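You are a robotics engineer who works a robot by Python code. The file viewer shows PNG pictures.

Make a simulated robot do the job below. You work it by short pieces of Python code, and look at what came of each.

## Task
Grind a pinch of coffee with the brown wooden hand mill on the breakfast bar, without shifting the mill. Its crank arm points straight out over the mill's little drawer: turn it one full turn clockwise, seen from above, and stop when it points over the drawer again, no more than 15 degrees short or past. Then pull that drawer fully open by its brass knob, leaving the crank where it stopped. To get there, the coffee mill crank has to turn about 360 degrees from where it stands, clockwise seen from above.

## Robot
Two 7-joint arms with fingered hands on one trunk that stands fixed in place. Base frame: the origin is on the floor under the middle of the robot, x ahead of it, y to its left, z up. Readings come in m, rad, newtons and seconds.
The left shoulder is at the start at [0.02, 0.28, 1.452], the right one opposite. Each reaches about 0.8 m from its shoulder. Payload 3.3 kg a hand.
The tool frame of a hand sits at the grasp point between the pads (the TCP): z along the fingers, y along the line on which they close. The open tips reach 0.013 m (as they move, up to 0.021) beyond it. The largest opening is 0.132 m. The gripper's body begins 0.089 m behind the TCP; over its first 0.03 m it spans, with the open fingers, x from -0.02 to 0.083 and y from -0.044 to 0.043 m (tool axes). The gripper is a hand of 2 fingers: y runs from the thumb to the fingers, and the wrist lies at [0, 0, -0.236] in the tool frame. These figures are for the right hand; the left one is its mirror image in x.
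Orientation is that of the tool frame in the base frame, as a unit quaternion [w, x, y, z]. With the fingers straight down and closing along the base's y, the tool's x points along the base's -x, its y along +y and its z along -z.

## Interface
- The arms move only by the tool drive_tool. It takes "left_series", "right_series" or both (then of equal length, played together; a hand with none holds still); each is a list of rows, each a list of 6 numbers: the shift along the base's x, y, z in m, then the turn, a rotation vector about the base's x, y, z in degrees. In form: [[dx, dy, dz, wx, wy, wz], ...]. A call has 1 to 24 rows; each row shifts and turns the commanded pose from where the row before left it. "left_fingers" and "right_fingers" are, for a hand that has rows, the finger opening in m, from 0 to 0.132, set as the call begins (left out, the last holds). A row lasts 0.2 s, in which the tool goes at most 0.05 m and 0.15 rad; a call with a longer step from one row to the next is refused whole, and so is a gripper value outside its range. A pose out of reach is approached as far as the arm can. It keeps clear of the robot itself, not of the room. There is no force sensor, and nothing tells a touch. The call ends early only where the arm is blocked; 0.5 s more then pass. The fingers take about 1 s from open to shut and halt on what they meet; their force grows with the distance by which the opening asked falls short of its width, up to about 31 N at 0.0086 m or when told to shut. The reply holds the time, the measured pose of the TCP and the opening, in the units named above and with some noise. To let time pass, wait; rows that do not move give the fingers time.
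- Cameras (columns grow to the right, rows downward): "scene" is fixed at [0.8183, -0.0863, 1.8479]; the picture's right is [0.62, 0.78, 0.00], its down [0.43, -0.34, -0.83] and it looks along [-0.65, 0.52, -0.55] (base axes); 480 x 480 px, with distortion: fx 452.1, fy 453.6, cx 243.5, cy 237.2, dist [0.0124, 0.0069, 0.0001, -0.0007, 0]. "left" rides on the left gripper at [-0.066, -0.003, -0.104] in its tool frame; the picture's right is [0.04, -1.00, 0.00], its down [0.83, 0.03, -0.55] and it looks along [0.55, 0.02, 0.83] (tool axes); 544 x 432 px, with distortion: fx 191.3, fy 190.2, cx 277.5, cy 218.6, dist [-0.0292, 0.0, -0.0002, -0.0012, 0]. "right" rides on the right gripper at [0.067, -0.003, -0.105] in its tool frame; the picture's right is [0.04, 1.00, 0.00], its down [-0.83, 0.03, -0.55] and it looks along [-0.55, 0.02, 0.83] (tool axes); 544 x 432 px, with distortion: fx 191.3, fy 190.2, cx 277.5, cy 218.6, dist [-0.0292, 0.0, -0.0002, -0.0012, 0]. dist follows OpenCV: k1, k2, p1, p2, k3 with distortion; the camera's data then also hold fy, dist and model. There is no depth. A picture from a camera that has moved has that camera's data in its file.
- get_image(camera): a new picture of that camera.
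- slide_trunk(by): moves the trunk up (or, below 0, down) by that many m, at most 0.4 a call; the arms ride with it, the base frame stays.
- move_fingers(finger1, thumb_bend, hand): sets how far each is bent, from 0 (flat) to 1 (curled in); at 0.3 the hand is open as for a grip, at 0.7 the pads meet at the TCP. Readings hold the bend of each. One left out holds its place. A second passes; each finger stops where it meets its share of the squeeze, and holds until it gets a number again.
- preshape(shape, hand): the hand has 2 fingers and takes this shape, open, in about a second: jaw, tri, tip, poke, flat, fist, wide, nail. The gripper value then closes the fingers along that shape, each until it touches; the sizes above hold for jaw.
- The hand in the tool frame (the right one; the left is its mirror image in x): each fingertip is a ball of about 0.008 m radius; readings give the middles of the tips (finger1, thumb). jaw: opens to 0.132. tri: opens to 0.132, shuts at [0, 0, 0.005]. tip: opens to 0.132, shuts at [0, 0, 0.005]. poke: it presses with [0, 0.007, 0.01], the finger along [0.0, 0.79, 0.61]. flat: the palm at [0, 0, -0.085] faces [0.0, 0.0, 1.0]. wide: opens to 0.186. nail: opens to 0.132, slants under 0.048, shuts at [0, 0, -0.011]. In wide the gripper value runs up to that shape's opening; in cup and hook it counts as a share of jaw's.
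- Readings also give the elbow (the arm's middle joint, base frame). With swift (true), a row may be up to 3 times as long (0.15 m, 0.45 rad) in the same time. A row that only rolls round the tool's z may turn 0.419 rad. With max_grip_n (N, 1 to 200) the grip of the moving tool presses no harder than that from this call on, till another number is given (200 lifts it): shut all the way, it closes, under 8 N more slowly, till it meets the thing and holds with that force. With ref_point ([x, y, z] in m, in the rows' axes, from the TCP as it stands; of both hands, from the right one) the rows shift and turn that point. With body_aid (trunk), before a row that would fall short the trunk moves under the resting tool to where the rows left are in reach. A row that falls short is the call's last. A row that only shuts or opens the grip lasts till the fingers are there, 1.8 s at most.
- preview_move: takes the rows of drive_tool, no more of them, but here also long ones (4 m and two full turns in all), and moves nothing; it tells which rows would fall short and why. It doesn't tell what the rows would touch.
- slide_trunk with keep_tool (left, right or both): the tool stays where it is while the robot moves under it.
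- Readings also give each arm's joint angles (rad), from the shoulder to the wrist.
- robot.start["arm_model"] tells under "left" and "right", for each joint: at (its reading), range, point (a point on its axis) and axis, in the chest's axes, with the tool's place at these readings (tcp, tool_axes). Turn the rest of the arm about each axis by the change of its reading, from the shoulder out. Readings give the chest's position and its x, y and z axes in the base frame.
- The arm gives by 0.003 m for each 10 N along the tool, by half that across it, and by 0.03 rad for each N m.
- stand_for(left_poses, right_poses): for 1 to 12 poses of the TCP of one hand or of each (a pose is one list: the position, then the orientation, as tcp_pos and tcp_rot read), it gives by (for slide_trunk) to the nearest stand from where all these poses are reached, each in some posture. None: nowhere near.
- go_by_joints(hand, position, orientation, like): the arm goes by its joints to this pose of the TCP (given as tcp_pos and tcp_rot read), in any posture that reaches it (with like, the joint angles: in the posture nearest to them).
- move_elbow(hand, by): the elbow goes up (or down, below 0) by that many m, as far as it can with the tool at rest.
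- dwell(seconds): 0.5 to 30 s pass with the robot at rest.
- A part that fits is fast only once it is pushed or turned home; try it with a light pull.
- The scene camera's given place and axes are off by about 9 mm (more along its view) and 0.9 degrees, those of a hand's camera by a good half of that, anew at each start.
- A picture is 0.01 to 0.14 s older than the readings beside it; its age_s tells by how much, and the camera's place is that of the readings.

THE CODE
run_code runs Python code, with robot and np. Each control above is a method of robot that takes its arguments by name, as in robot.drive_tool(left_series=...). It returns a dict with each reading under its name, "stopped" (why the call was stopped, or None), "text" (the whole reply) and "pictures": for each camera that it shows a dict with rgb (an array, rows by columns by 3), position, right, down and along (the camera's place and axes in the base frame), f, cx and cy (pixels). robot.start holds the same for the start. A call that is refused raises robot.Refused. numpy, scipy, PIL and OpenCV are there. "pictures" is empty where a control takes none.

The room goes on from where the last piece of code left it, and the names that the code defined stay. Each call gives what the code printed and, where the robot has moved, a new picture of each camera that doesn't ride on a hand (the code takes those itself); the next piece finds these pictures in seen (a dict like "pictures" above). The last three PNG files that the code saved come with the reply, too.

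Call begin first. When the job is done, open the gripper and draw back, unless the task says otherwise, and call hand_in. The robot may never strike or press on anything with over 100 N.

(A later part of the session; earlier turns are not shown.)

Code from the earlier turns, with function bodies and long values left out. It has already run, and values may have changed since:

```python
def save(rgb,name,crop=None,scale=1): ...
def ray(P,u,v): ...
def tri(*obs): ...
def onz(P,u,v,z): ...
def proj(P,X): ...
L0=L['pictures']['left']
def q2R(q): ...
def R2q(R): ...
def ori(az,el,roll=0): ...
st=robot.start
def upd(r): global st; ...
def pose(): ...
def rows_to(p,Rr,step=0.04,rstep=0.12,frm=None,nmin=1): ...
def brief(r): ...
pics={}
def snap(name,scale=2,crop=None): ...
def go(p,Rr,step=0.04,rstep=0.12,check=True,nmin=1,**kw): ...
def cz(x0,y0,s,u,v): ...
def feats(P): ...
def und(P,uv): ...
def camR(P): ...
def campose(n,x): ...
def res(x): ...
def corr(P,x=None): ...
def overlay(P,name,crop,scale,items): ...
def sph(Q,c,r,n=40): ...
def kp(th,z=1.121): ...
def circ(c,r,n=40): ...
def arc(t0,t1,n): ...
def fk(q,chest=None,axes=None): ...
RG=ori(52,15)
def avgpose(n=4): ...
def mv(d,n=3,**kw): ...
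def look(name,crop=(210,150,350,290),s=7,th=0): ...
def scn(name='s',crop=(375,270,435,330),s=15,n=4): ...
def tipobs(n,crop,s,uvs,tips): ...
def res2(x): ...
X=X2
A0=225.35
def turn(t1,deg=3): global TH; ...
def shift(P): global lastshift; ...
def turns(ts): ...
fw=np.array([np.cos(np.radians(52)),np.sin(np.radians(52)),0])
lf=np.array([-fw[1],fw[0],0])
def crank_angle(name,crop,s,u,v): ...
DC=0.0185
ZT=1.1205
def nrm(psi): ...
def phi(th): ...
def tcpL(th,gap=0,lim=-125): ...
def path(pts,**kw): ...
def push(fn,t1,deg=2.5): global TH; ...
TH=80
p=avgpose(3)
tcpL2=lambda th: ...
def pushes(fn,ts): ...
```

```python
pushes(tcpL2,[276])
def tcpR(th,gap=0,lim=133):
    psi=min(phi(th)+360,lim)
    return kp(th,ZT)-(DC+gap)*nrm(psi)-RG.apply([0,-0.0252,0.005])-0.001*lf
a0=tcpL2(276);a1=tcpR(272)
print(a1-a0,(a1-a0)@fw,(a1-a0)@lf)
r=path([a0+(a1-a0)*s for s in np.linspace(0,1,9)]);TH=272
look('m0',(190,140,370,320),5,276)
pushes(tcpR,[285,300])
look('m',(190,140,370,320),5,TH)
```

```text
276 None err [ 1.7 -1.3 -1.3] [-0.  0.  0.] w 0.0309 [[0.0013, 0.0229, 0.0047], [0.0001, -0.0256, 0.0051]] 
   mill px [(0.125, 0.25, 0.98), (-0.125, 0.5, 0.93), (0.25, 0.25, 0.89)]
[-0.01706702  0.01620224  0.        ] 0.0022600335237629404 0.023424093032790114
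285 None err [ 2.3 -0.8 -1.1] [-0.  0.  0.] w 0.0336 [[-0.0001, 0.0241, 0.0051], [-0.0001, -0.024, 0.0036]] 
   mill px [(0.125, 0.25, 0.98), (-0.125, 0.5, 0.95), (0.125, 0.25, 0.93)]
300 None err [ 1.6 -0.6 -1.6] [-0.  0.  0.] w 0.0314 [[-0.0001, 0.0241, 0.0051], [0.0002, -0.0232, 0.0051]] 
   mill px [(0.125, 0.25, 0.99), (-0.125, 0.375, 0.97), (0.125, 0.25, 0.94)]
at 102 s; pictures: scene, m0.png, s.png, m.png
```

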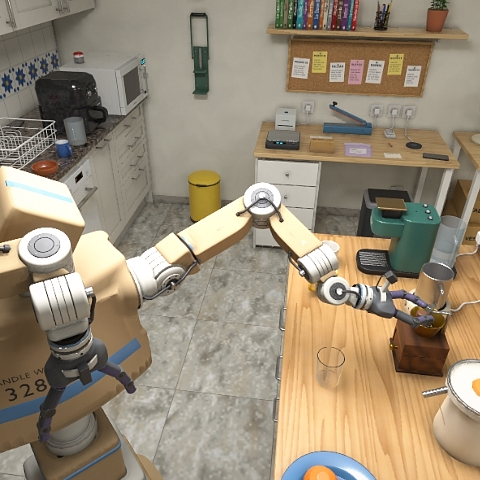

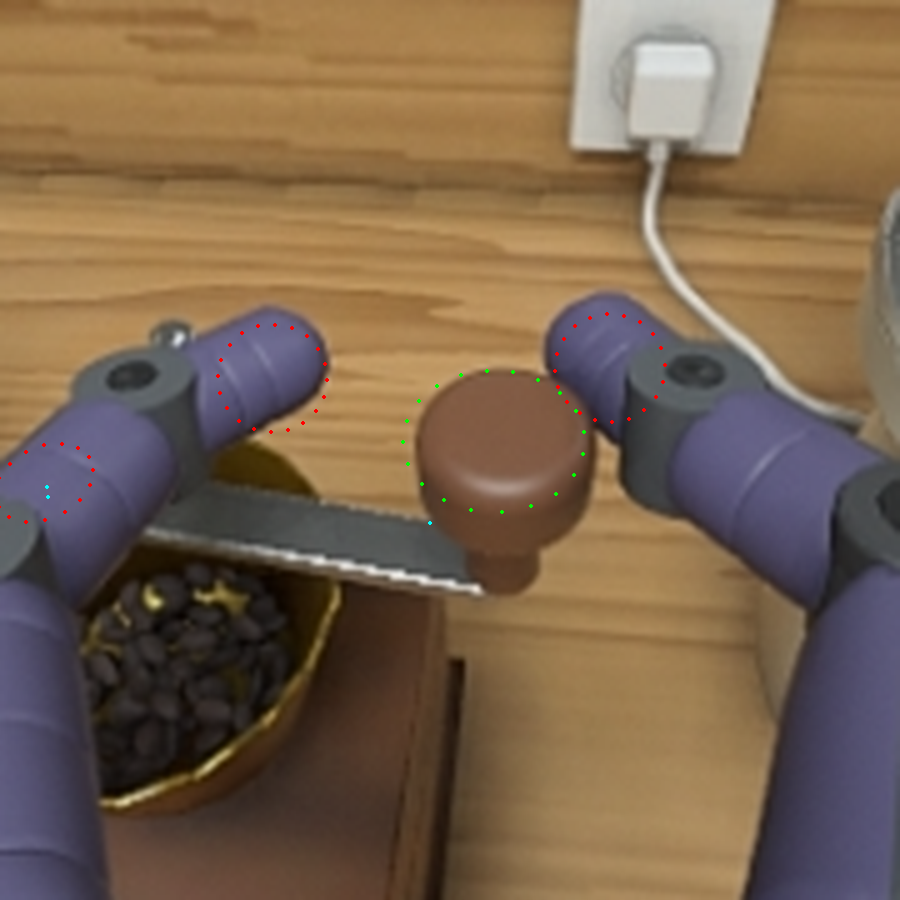

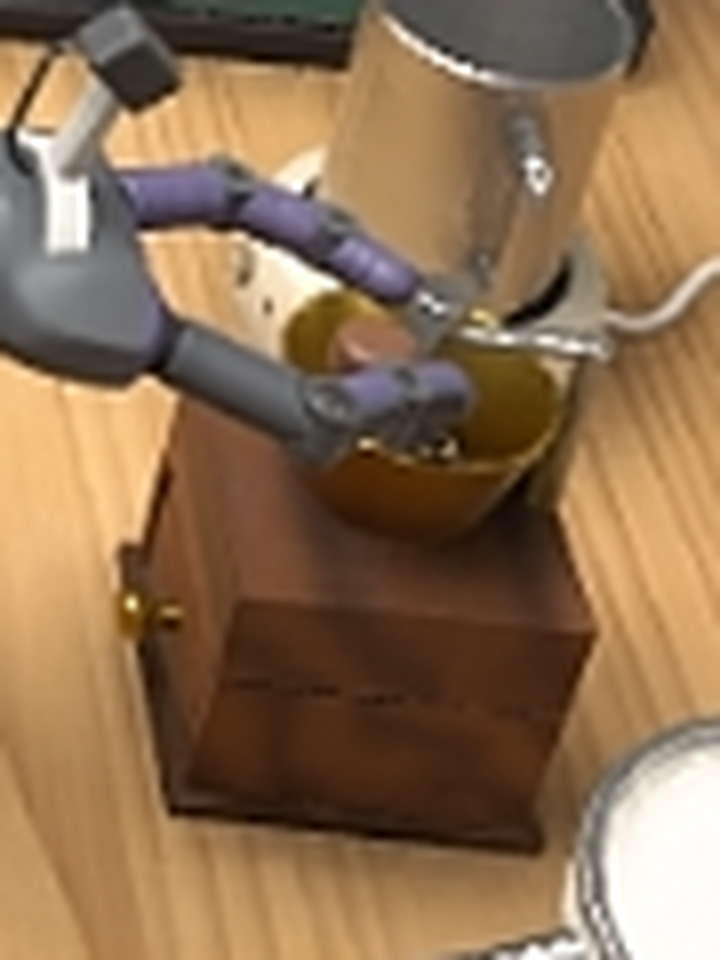

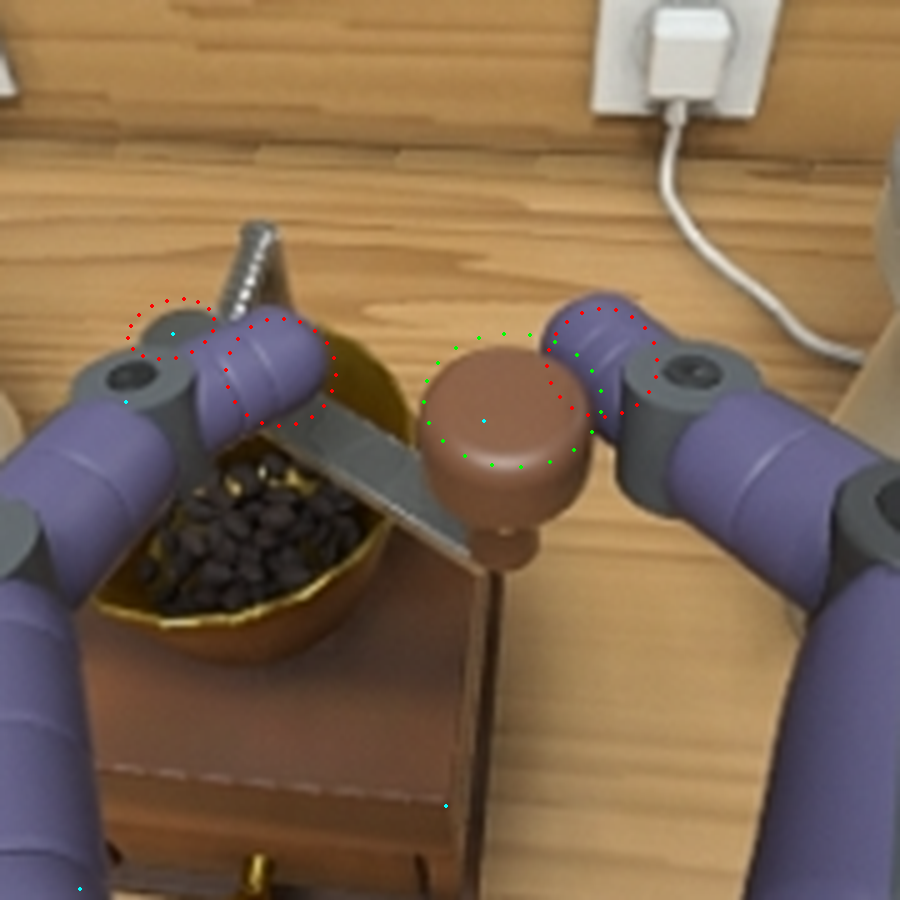

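```python
pushes(tcpR,[320,340,355])
look('m',(210,150,350,290),7,360)
```

```text
320 None err [0.7 0.  0.1] [-0.  -0.  -0.1] w 0.0321 [[-0.0001, 0.0241, 0.0051], [-0.0008, -0.0233, 0.0042]] 
   mill px [(0.125, 0.25, 0.99), (0.0, 0.375, 0.99), (0.125, 0.25, 0.95)]
340 None err [1.9 0.2 0.3] [-0.1 -0.  -0. ] w 0.032 [[-0.0001, 0.0241, 0.0051], [0.0002, -0.0247, 0.0045]] 
   mill px [(0.125, 0.25, 0.99), (0.0, 0.25, 0.99), (0.125, 0.25, 0.98)]
355 None err [ 1.3  0.1 -0.7] [-0.1 -0.  -0. ] w 0.0319 [[-0.0001, 0.0241, 0.0051], [0.0002, -0.0247, 0.0045]] 
   mill px [(0.0, 0.25, 1.0), (0.0, 0.25, 0.99), (0.125, 0.25, 0.99)]
at 107 s; pictures: scene, s.png, m.png
```

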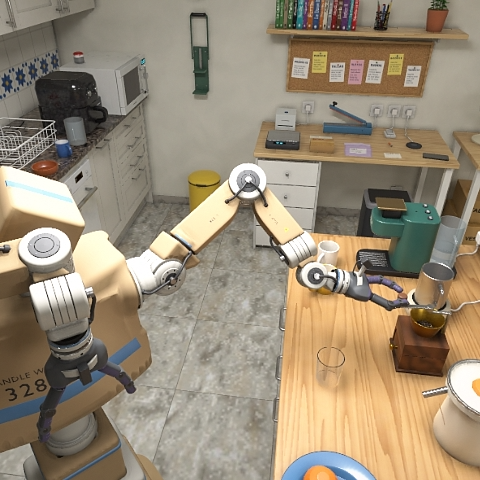

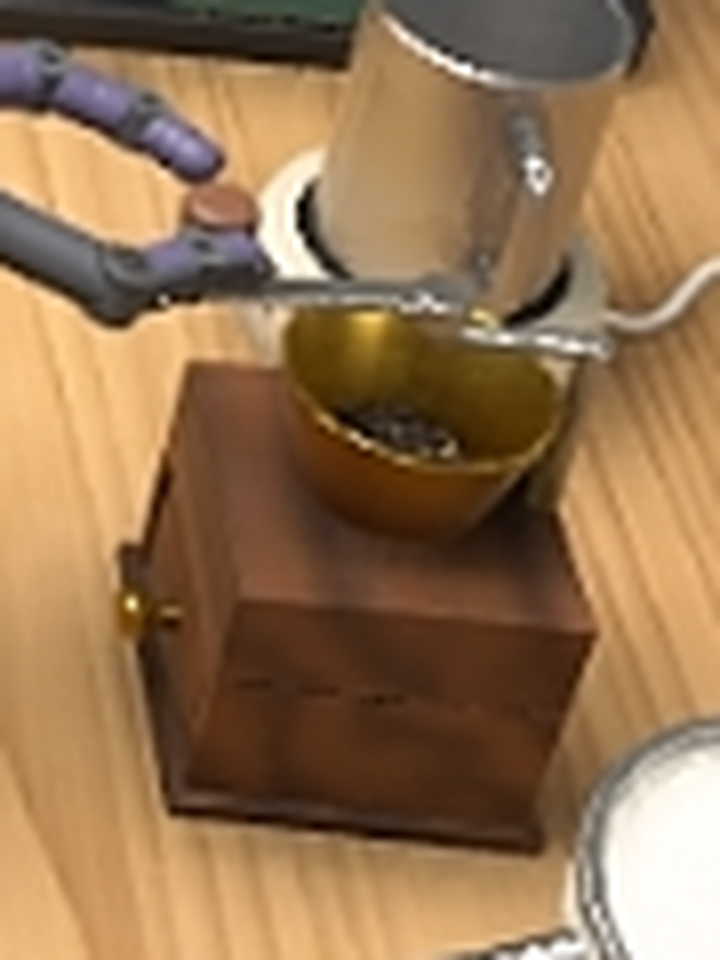

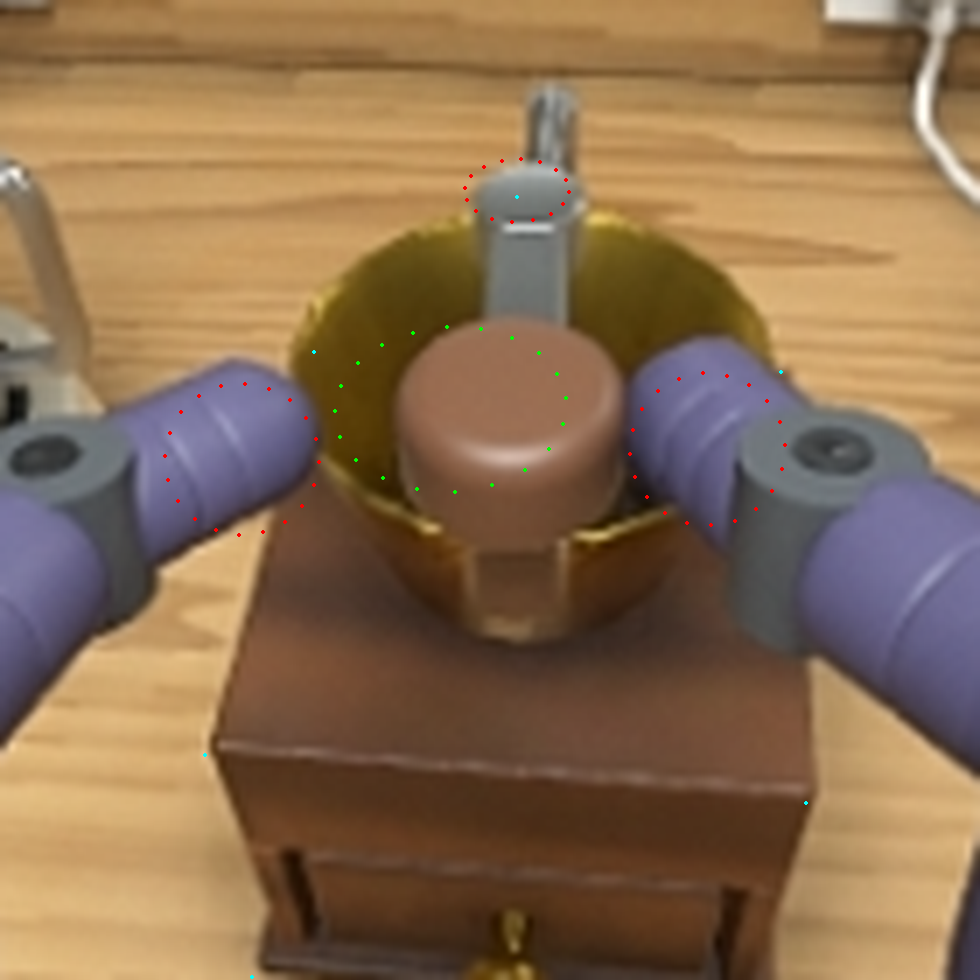

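```python
pushes(tcpR,[359])
mv(-0.004*lf,2)
mv([0,0,0],5,left_fingers=0.07)
mv([0,0,0.05],5)
look('n',(210,180,350,320),7,360)
brief(st)
```

```text
359 None err [ 1.  -0.6 -0.3] [-0.1 -0.  -0. ] w 0.0319 [[-0.0001, 0.0241, 0.0051], [0.0002, -0.0247, 0.0045]] 
   mill px [(0.125, 0.25, 1.0), (0.0, 0.25, 0.99), (0.125, 0.25, 0.99)]
t 111.8 stopped None pos [0.3668, 0.7614, 1.1714] rot [0.547, -0.349, 0.713, 0.267] w 0.0693 
  q [0.208, 2.279, -0.721, 1.951, -0.302, -0.717, -2.094] elb [0.0127, 0.5128, 1.3864] chest [0.0083, 0.0034, 1.2096]
at 112 s; pictures: scene, s.png, n.png
```

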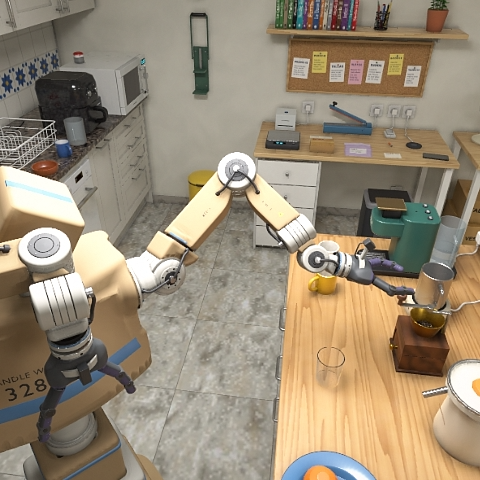

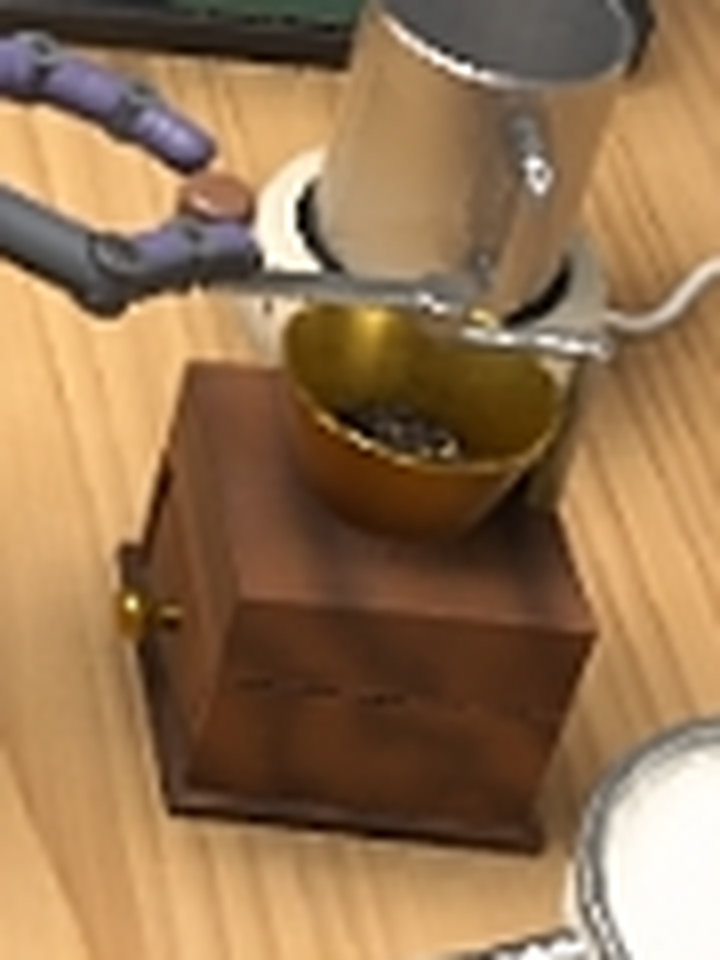

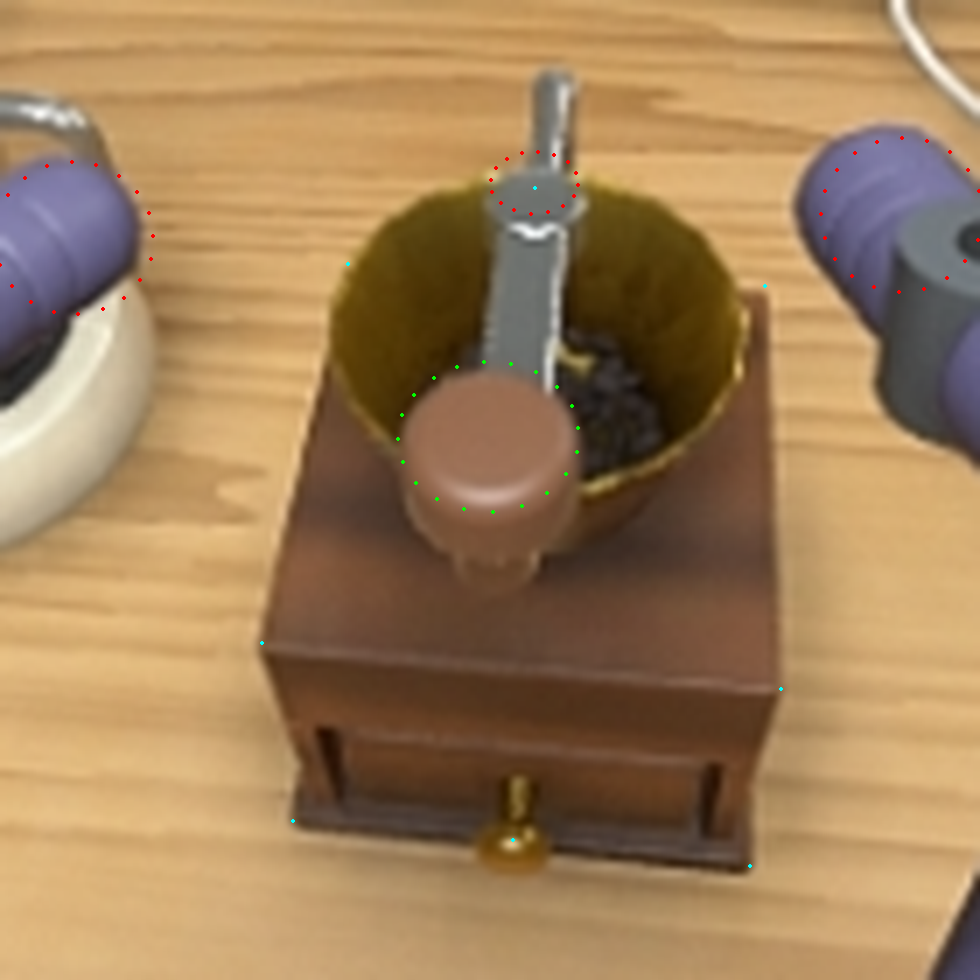

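```python
u=np.array([np.cos(np.radians(45.35)),np.sin(np.radians(45.35)),0]);v=np.array([-u[1],u[0],0])
B=X['brass'].copy()
g=tri((corr(L0),173,85),(corr(pics['a']),330.5,312));print('glass',g,(g[0]-B)@u,(g[0]-B)@v)
print('rim',np.linalg.norm(onz(corr(pics['a']),312.5,312,g[0][2])-g[0]))
m=tri((corr(L0),122,190),(corr(pics['b']),91,404));print('mug',m,(m[0]-B)@u,(m[0]-B)@v)
RD=ori(45.35,32)
p,Rr=pose()
w1=p-0.06*u;w2=B-0.045*u+[0,0,0.07];w3=B-0.035*u+[0,0,0.01]
rows=rows_to(w1,Rr)+rows_to(w2,RD,frm=(w1,Rr))+rows_to(w3,RD,frm=(w2,RD))+rows_to(B,RD,frm=(w3,RD))+rows_to(B-0.09*u,RD,frm=(B,RD))
print(len(rows),robot.preview_move(left_series=rows)['text'])
```

```text
glass (array([0.3321, 0.5732, 0.9934]), [0.0005, 0.0005]) -0.1738815157644748 -0.1095682538913457
rim 0.03392005306599622
mug (array([0.0734, 0.828 , 0.9871]), [0.0011, 0.0011]) -0.17442114695274194 0.25354114945450623
13 every row is in reach
left fingertips at the last pose, as now bent (base frame): [[0.286, 0.744, 0.94], [0.348, 0.684, 0.94]]
at 112 s; pictures: scene
```

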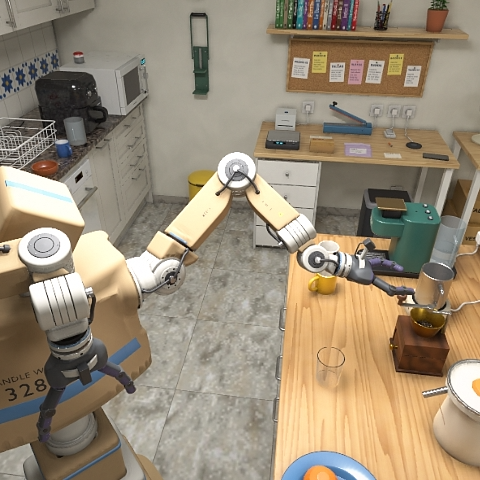

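```python
go(w1,Rr,left_fingers=0.034,nmin=4)
go(w2,RD,step=0.025)
go(w3,RD,step=0.015)
def look2(name,crop=(210,150,350,290),s=7,d=0):
    P=robot.get_image(camera='left')['pictures']['left'];P['tcp']=pose();pics[name]=P
    Q=corr(P);p,Rr=P['tcp'];it=[]
    for t in st['left_fingertips']: it.append((Q,sph(Q,p+Rr.apply(t),0.008,20),'red'))
    it+=[(Q,[B-d*u],'lime'),(Q,[X[k] for k in X if k not in('knob','brass')],'cyan')]
    overlay(Q,name+'.png',crop,s,it)
look2('p',(200,100,360,260),6)
```

```text
t 113.2 stopped None pos [0.3253, 0.7205, 1.1721] rot [0.547, -0.349, 0.712, 0.268] w 0.0317 
  q [0.394, 2.358, -0.824, 2.208, -0.374, -0.826, -2.058] elb [-0.0255, 0.5002, 1.3983] chest [0.0083, 0.0034, 1.2097]
t 115.1 stopped None pos [0.3444, 0.7441, 1.012] rot [0.448, -0.338, 0.807, 0.185] w 0.0332 
  q [0.304, 2.047, -0.995, 1.915, -0.14, -0.567, -2.344] elb [0.0066, 0.5475, 1.3234] chest [0.0078, 0.0038, 1.2103]
t 116.5 stopped None pos [0.3516, 0.7464, 0.9517] rot [0.447, -0.336, 0.807, 0.189] w 0.0332 
  q [0.237, 1.869, -1.03, 1.806, -0.005, -0.639, -2.464] elb [0.0249, 0.5639, 1.275] chest [0.0079, 0.0038, 1.2103]
at 117 s; pictures: scene, p.png
```

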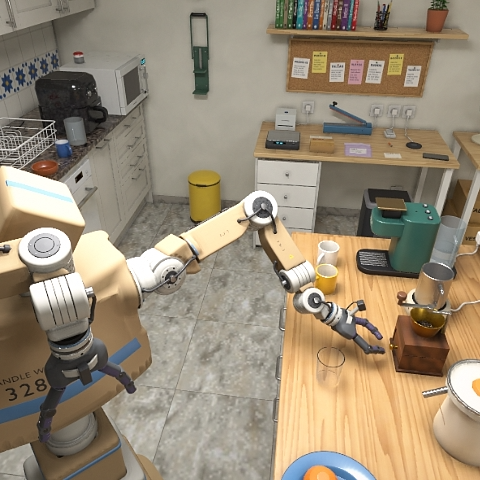

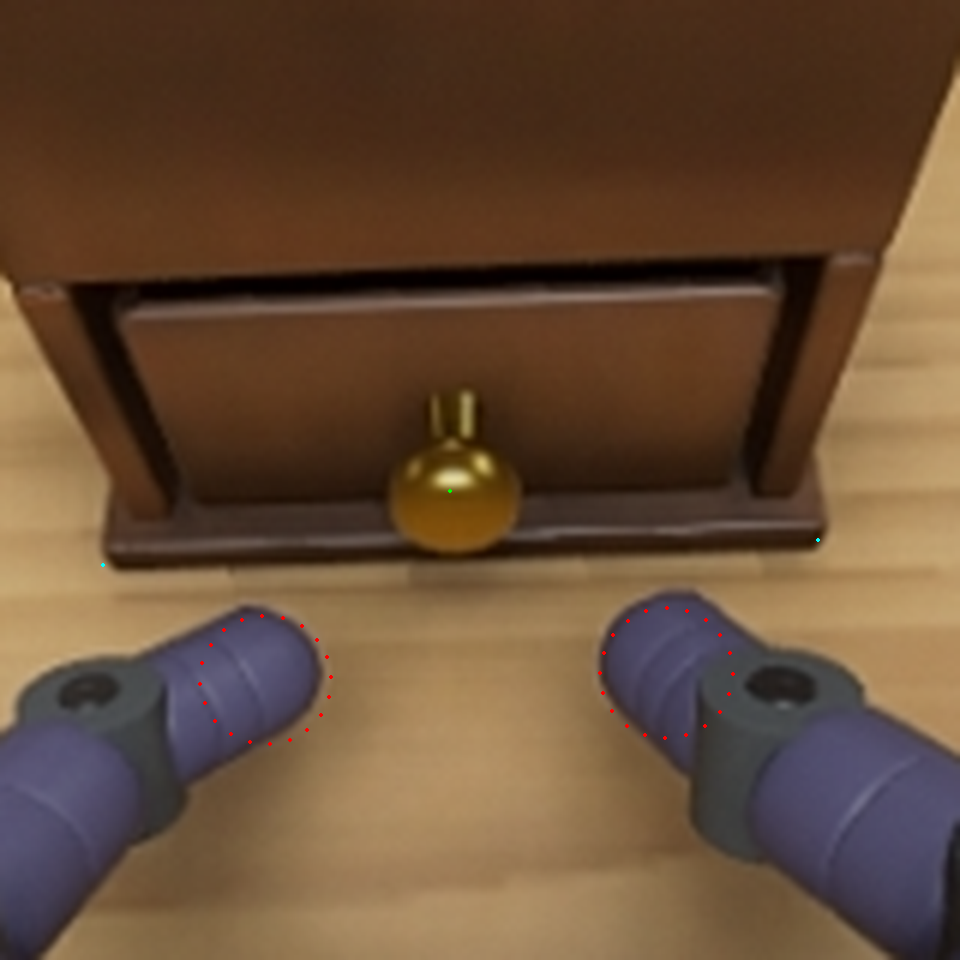

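```python
Q=corr(pics['p'])
def c6(a,b): return cz(200,100,6,a,b)
for nm,(a_,b_) in {'knob':(456,495),'stem base':(452,403),'knob l':(390,497),'knob r':(521,494)}.items():
    x=onz(Q,*c6(a_,b_),B[2]);print(nm,x,round((x-B)@u,4),round((x-B)@v,4))
x=tri((Q,*c6(456,495)),(corr(pics['n']),*cz(210,180,7,513,847)),(corr(pics['g']),*cz(160,130,4,489,660)),(corr(pics['f']),*cz(160,130,4,587,566)));print(x,(x[0]-B)@u,(x[0]-B)@v)
x=tri((Q,*c6(452,403)),(corr(pics['n']),*cz(210,180,7,519,785)),(corr(pics['g']),*cz(160,130,4,503,630)),(corr(pics['f']),*cz(160,130,4,575,539)),(corr(pics['e']),*cz(160,110,4,440,650)));print(x,(x[0]-B)@u,(x[0]-B)@v)
print('box face',(X['tfl']-B)@u,(X['tfr']-B)@u)
```

```text
knob [0.3765 0.7728 0.9423] -0.0007 -0.0009
stem base [0.3877 0.7845 0.9423] 0.0155 -0.0006
knob l [0.37   0.7793 0.9423] -0.0006 0.0083
knob r [0.3828 0.7662 0.9423] -0.0009 -0.01
(array([0.3757, 0.7725, 0.9437]), [0.0004, 0.0007, 0.0005, 0.0003]) -0.001455945978678822 -0.0005229748369842441
(array([0.3861, 0.7828, 0.9439]), [0.0008, 0.0006, 0.0007, 0.0008, 0.0003]) 0.013180459351939941 -0.0006830966588476247
box face 0.014103118672266086 0.013242401195848356
at 117 s; pictures: none, as the robot has not moved
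```

```python
B=B-0.0012*u-0.0006*v;B[2]=0.9433
zd=RD.apply([0,0,1])
TD=B+0.0035*u-0.005*zd+0.0004*v
p=avgpose(3);mv(TD-0.008*u-p,8)
p=avgpose(4);print((TD-p)@u,(TD-p)@v,(TD-p)[2])
mv(TD-p,4)
p=avgpose(3);print((TD-p)@u,(TD-p)@v,(TD-p)[2],st['left_fingertips'])
look2('q',(200,130,360,290),6)
Sx=scn(crop=(365,315,425,375),s=14);print(shift(Sx))
```

```text
0.00581186204237035 0.0007794973090274549 -0.001350403678833989
0.00031074304857611306 -0.0007189911273290853 0.0005829296544993534 [[0.0, 0.0246, 0.0063], [0.0001, -0.0246, 0.0049]]
[(-0.125, 0.125, 0.92), (0.0, 0.25, 0.99), (0.125, 0.25, 0.97)]
at 125 s; pictures: scene, q.png, s.png
```

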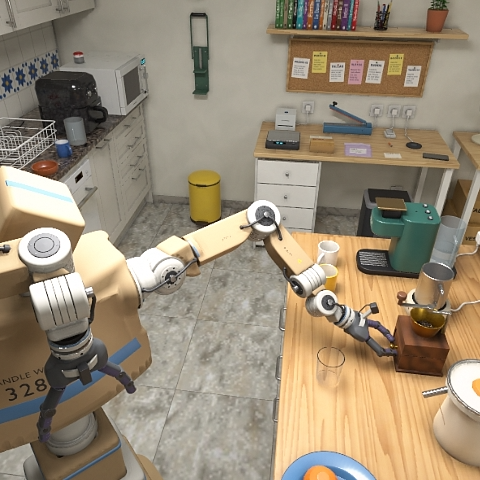

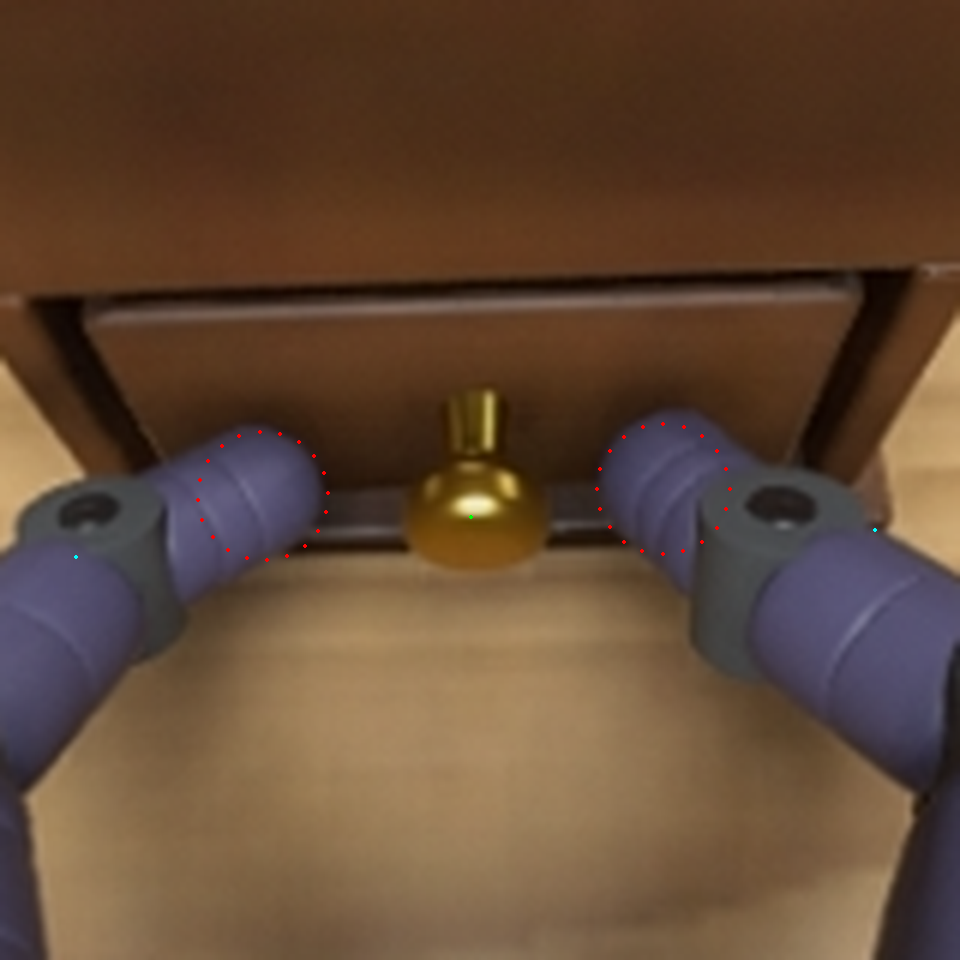

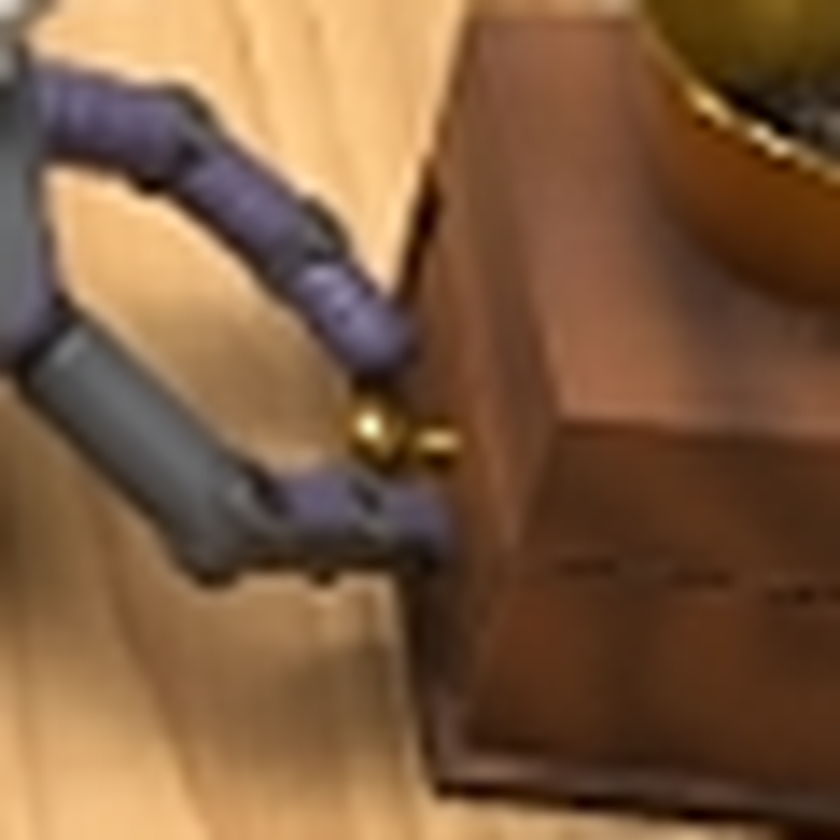

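```python
mv(-0.0017*v+0.0005*u,2)
r=mv([0,0,0],6,left_fingers=0.007,max_grip_n=8)
p=avgpose(3);D0=p.copy();print(p,st['left_gripper_width'],st['left_fingertips'])
look2('q',(200,130,360,290),6)
Sx=scn(crop=(365,315,425,375),s=14);print(shift(Sx))
```

```text
[0.37663333 0.77236667 0.94583333] 0.0141 [[-0.0003, 0.0138, 0.0048], [0.0002, -0.0152, 0.0039]]
[(-0.125, 0.125, 0.93), (0.0, 0.25, 0.99), (0.125, 0.25, 0.97)]
at 129 s; pictures: scene, q.png, s.png
```

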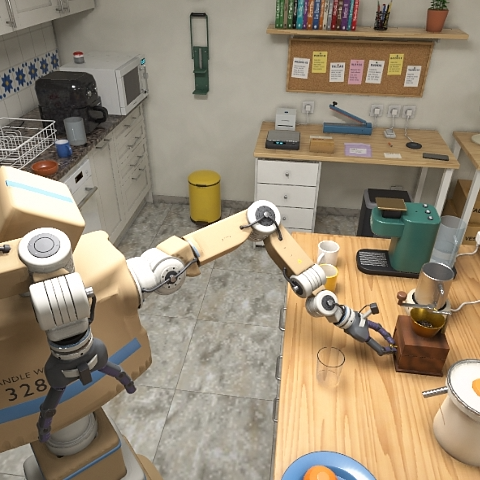

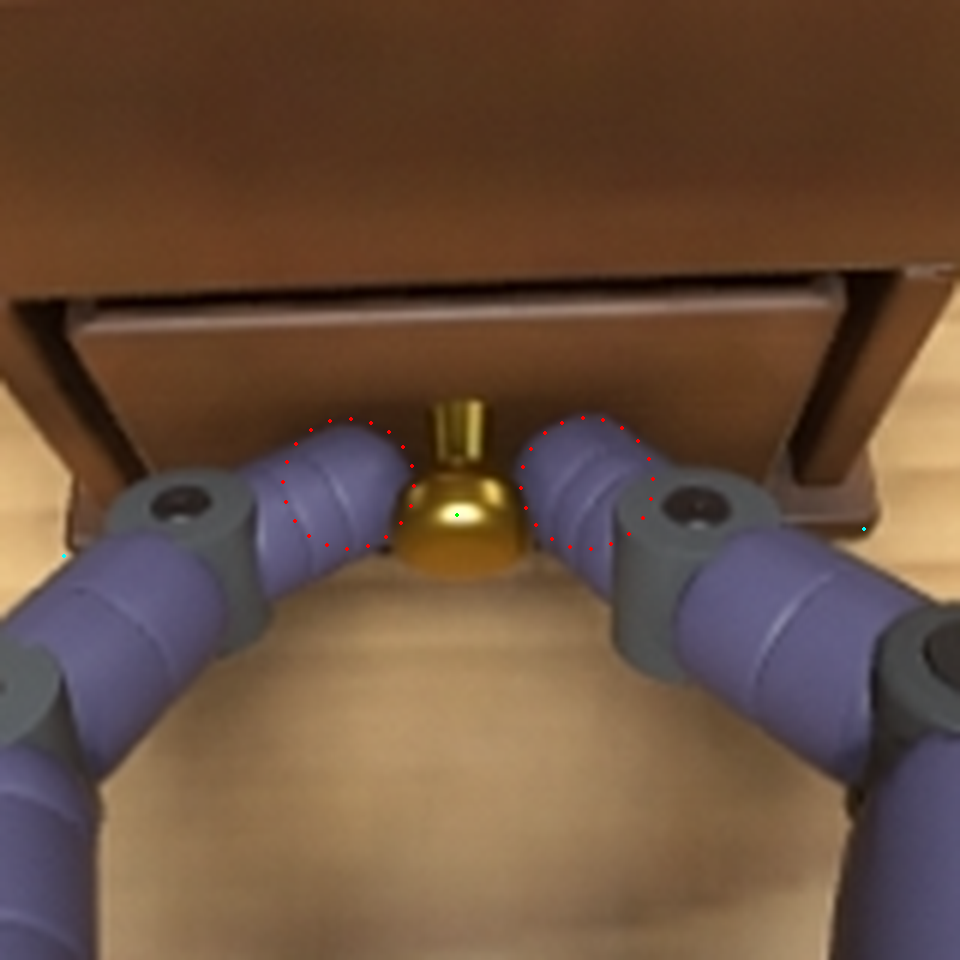

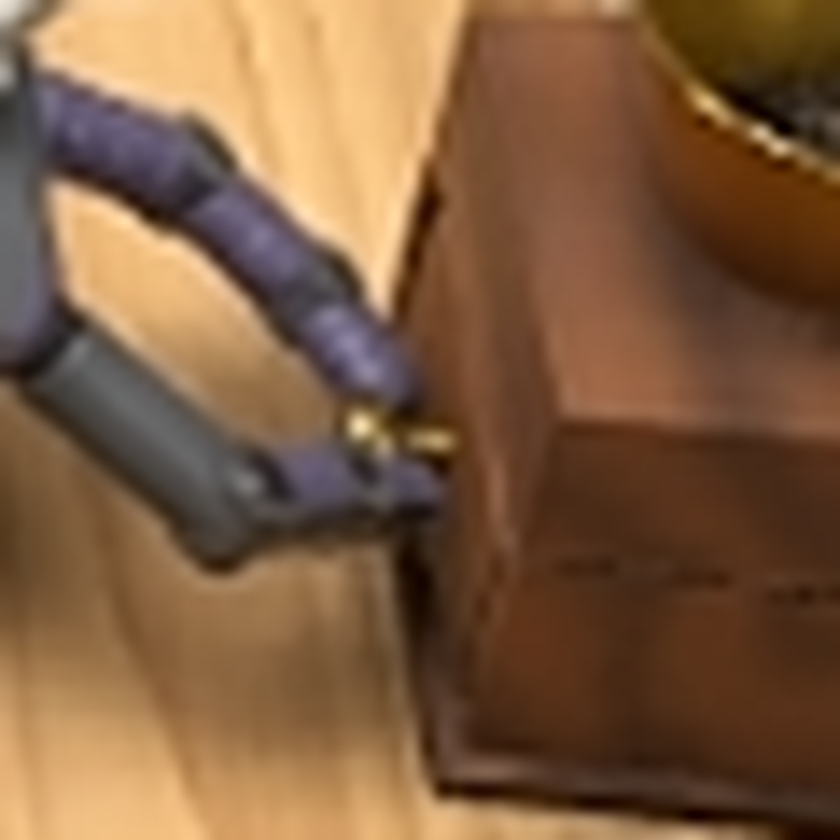

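```python
DP=0
def pull(d,step=0.002):
    global DP
    r=mv(-d*u,int(max(2,np.ceil(d/step))));DP+=d
    p,Rr=pose();Sx=scn(crop=(350,305,460,385),s=8,n=2);sh=shift(Sx)
    print(round(DP,4),r['stopped'],'moved',round((D0-p)@u,4),round((p-D0)@v,4),round((p-D0)[2],4),'w',r['left_gripper_width'],r['left_fingertips'],sh)
    return r['stopped'] is None and abs(sh[1][0])<0.3 and abs(sh[2][0]-0.125)<0.3 and 0.005<r['left_gripper_width']<0.0165
for d in [0.005,0.005,0.01,0.01,0.01]:
    if not pull(d): print('HALT');break
look2('q',(190,60,370,270),5,DP)
```

```text
0.005 None moved 0.0055 -0.0015 0.0003 w 0.0141 [[-0.0003, 0.0138, 0.0048], [-0.0003, -0.0142, 0.0036]] [(0.0, 0.125, 0.93), (0.0, 0.25, 0.99), (0.25, 0.25, 0.94)]
0.01 None moved 0.0114 0.0003 -0.0004 w 0.0143 [[-0.0007, 0.0151, 0.0045], [-0.0003, -0.0142, 0.0036]] [(0.0, 0.25, 0.94), (0.0, 0.25, 0.99), (0.25, 0.25, 0.94)]
0.02 None moved 0.0211 -0.0007 -0.0007 w 0.0133 [[0.0001, 0.014, 0.0051], [-0.0003, -0.0142, 0.0036]] [(-0.125, 0.25, 0.88), (0.0, 0.25, 0.99), (0.25, 0.25, 0.97)]
0.03 None moved 0.0306 -0.0005 -0.0003 w 0.0126 [[0.0001, 0.014, 0.0051], [-0.0003, -0.0142, 0.0036]] [(0.0, 0.25, 0.84), (0.0, 0.25, 0.99), (0.25, 0.25, 0.97)]
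0.04 None moved 0.0403 0.0006 -0.0003 w 0.0125 [[0.0001, 0.014, 0.0051], [-0.0003, -0.0142, 0.0036]] [(0.0, 0.25, 0.84), (0.0, 0.25, 0.99), (0.25, 0.25, 0.96)]
at 136 s; pictures: scene, s.png, q.png
```

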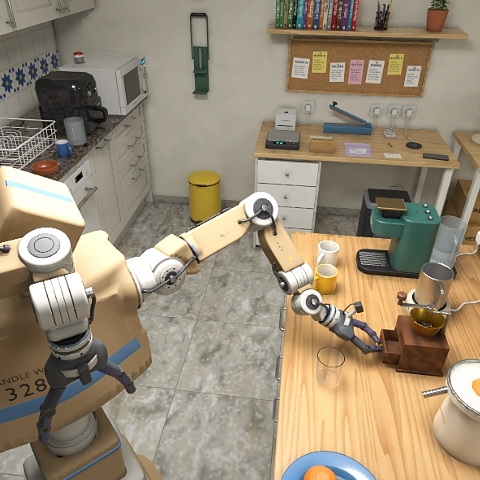

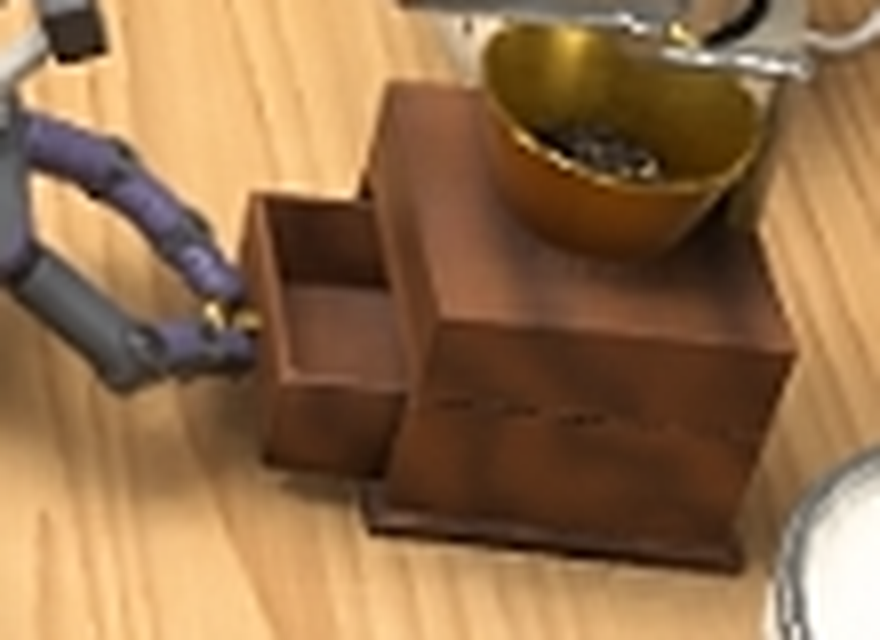

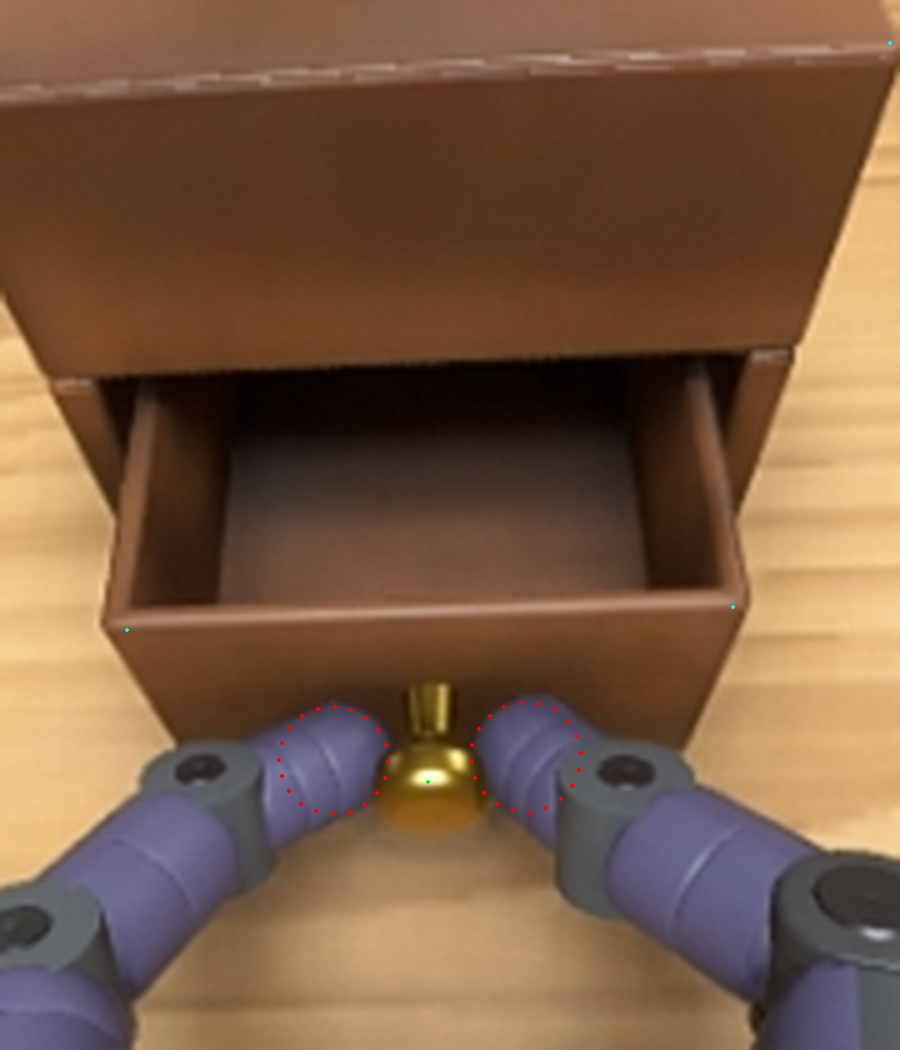

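```python
Q=corr(pics['q'])
for z in [0.920,0.925]:
    x=onz(Q,*cz(190,60,5,430,425),z);print('back of floor',z,(x-B)@u-0.0148, 'length',(x-B)@u-0.0148+0.042)
for i in range(8):
    if not pull(0.003,0.001): print('HALT');break
look2('q',(190,60,370,270),5,DP)
```

```text
back of floor 0.92 0.038749124693271374 length 0.08074912469327138
back of floor 0.925 0.033657186969997005 length 0.07565718696999701
0.043 None moved 0.0428 -0.0002 0.0001 w 0.0125 [[0.0001, 0.014, 0.0051], [-0.0003, -0.0142, 0.0036]] [(0.0, 0.25, 0.84), (0.0, 0.25, 0.99), (0.25, 0.25, 0.96)]
0.046 None moved 0.0477 -0.0005 -0.0011 w 0.0128 [[0.0001, 0.014, 0.0051], [-0.0003, -0.0142, 0.0036]] [(0.0, 0.25, 0.83), (0.0, 0.25, 0.99), (0.25, 0.25, 0.97)]
0.049 None moved 0.0482 -0.0006 -0.0012 w 0.0128 [[0.0001, 0.014, 0.0051], [-0.0003, -0.0142, 0.0036]] [(0.0, 0.25, 0.83), (0.0, 0.25, 0.99), (0.125, 0.25, 0.97)]
0.052 None moved 0.053 -0.0003 -0.001 w 0.0128 [[0.0001, 0.014, 0.0051], [-0.0003, -0.0142, 0.0036]] [(0.0, 0.25, 0.83), (0.0, 0.25, 0.99), (0.125, 0.25, 0.97)]
0.055 None moved 0.0547 -0.0005 -0.0005 w 0.0128 [[0.0001, 0.014, 0.0051], [-0.0003, -0.0142, 0.0036]] [(0.0, 0.25, 0.84), (0.0, 0.25, 0.99), (0.125, 0.25, 0.97)]
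0.058 None moved 0.0578 -0.0002 -0.0002 w 0.0128 [[0.0001, 0.014, 0.0051], [-0.0003, -0.0142, 0.0036]] [(0.0, 0.25, 0.84), (0.0, 0.25, 0.99), (0.125, 0.25, 0.97)]
0.061 None moved 0.0618 -0.0004 -0.0005 w 0.0128 [[0.0001, 0.014, 0.0051], [-0.0003, -0.0142, 0.0036]] [(0.0, 0.25, 0.84), (0.0, 0.25, 0.99), (0.125, 0.25, 0.96)]
0.064 None moved 0.0646 -0.0003 0.0003 w 0.0127 [[0.0001, 0.014, 0.0051], [-0.0003, -0.0142, 0.0036]] [(0.0, 0.25, 0.83), (0.0, 0.25, 0.99), (0.125, 0.25, 0.96)]
at 143 s; pictures: scene, s.png, q.png
```

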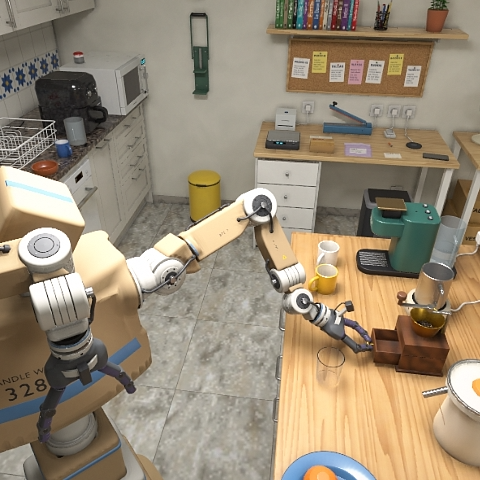

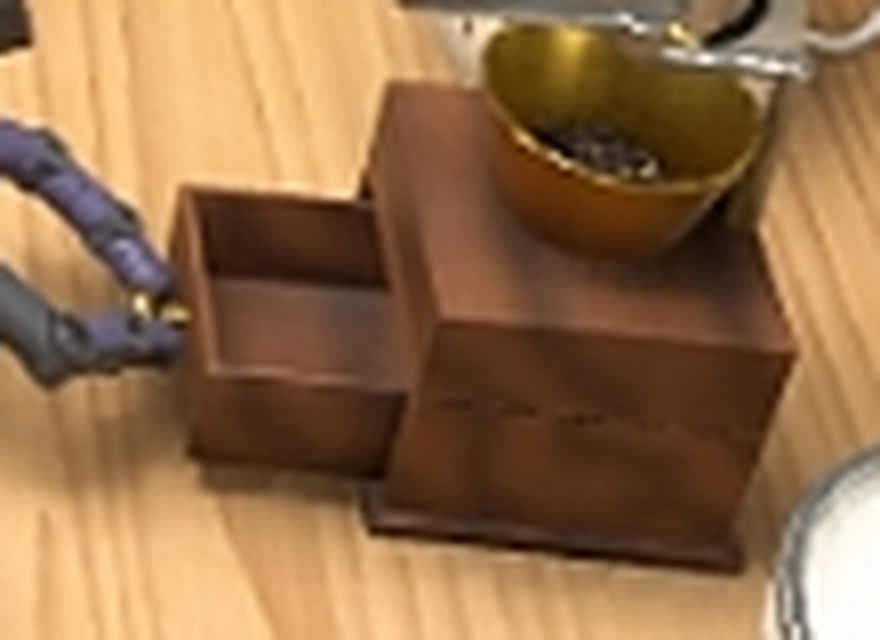

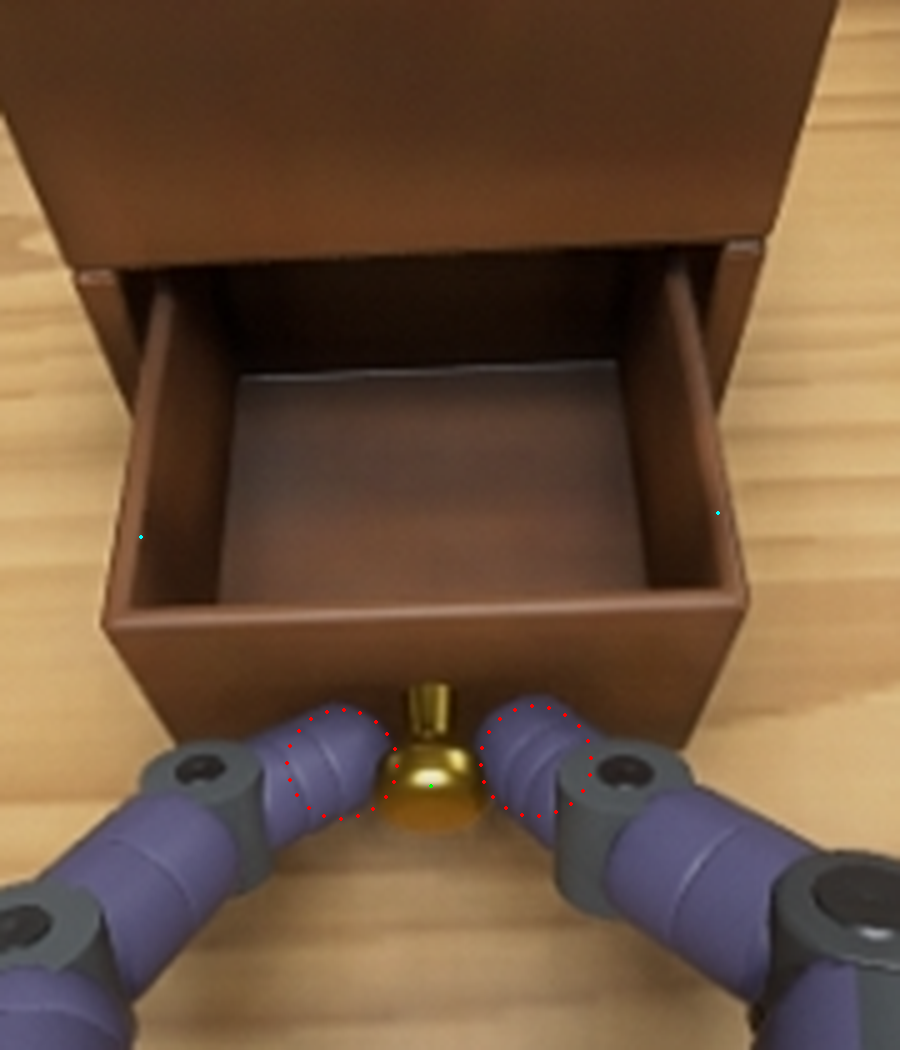

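```python
Q=corr(pics['q'])
for z in [0.920,0.925]:
    x=onz(Q,*cz(190,60,5,430,368),z);print('back of floor',z,(x-B)@u-0.0148, 'length',(x-B)@u-0.0148+0.066)
for i in range(8):
    ok=pull(0.002,0.001)
    if not ok or st['left_gripper_width']>0.0142 or lastshift[2][0]<-0.01: print('HALT');break
look2('q',(190,60,370,270),5,DP)
```

```text
back of floor 0.92 0.03210244496457979 length 0.09810244496457979
back of floor 0.925 0.026444832370778514 length 0.09244483237077852
0.066 None moved 0.066 -0.0007 0.0001 w 0.0127 [[0.0001, 0.014, 0.0051], [-0.0003, -0.0142, 0.0036]] [(0.0, 0.25, 0.83), (0.0, 0.25, 0.99), (0.25, 0.25, 0.96)]
0.068 None moved 0.0685 -0.0002 -0.001 w 0.0127 [[0.0001, 0.014, 0.0051], [-0.0003, -0.0142, 0.0036]] [(0.0, 0.25, 0.83), (0.0, 0.25, 0.99), (0.25, 0.25, 0.96)]
0.07 None moved 0.0696 -0.0002 -0.0007 w 0.0127 [[0.0001, 0.014, 0.0051], [-0.0003, -0.0142, 0.0036]] [(0.0, 0.25, 0.83), (0.0, 0.25, 0.99), (0.25, 0.25, 0.96)]
0.072 None moved 0.0701 -0.0001 -0.0008 w 0.0127 [[0.0001, 0.014, 0.0051], [-0.0003, -0.0142, 0.0036]] [(0.0, 0.25, 0.83), (0.0, 0.25, 0.99), (0.25, 0.25, 0.96)]
0.074 None moved 0.0736 0.0 0.001 w 0.0125 [[0.0001, 0.014, 0.0051], [-0.0003, -0.0142, 0.0036]] [(-0.625, 0.125, 0.83), (-0.25, 0.125, 0.99), (-0.625, 0.125, 0.95)]
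HALT
at 147 s; pictures: scene, s.png, q.png
```

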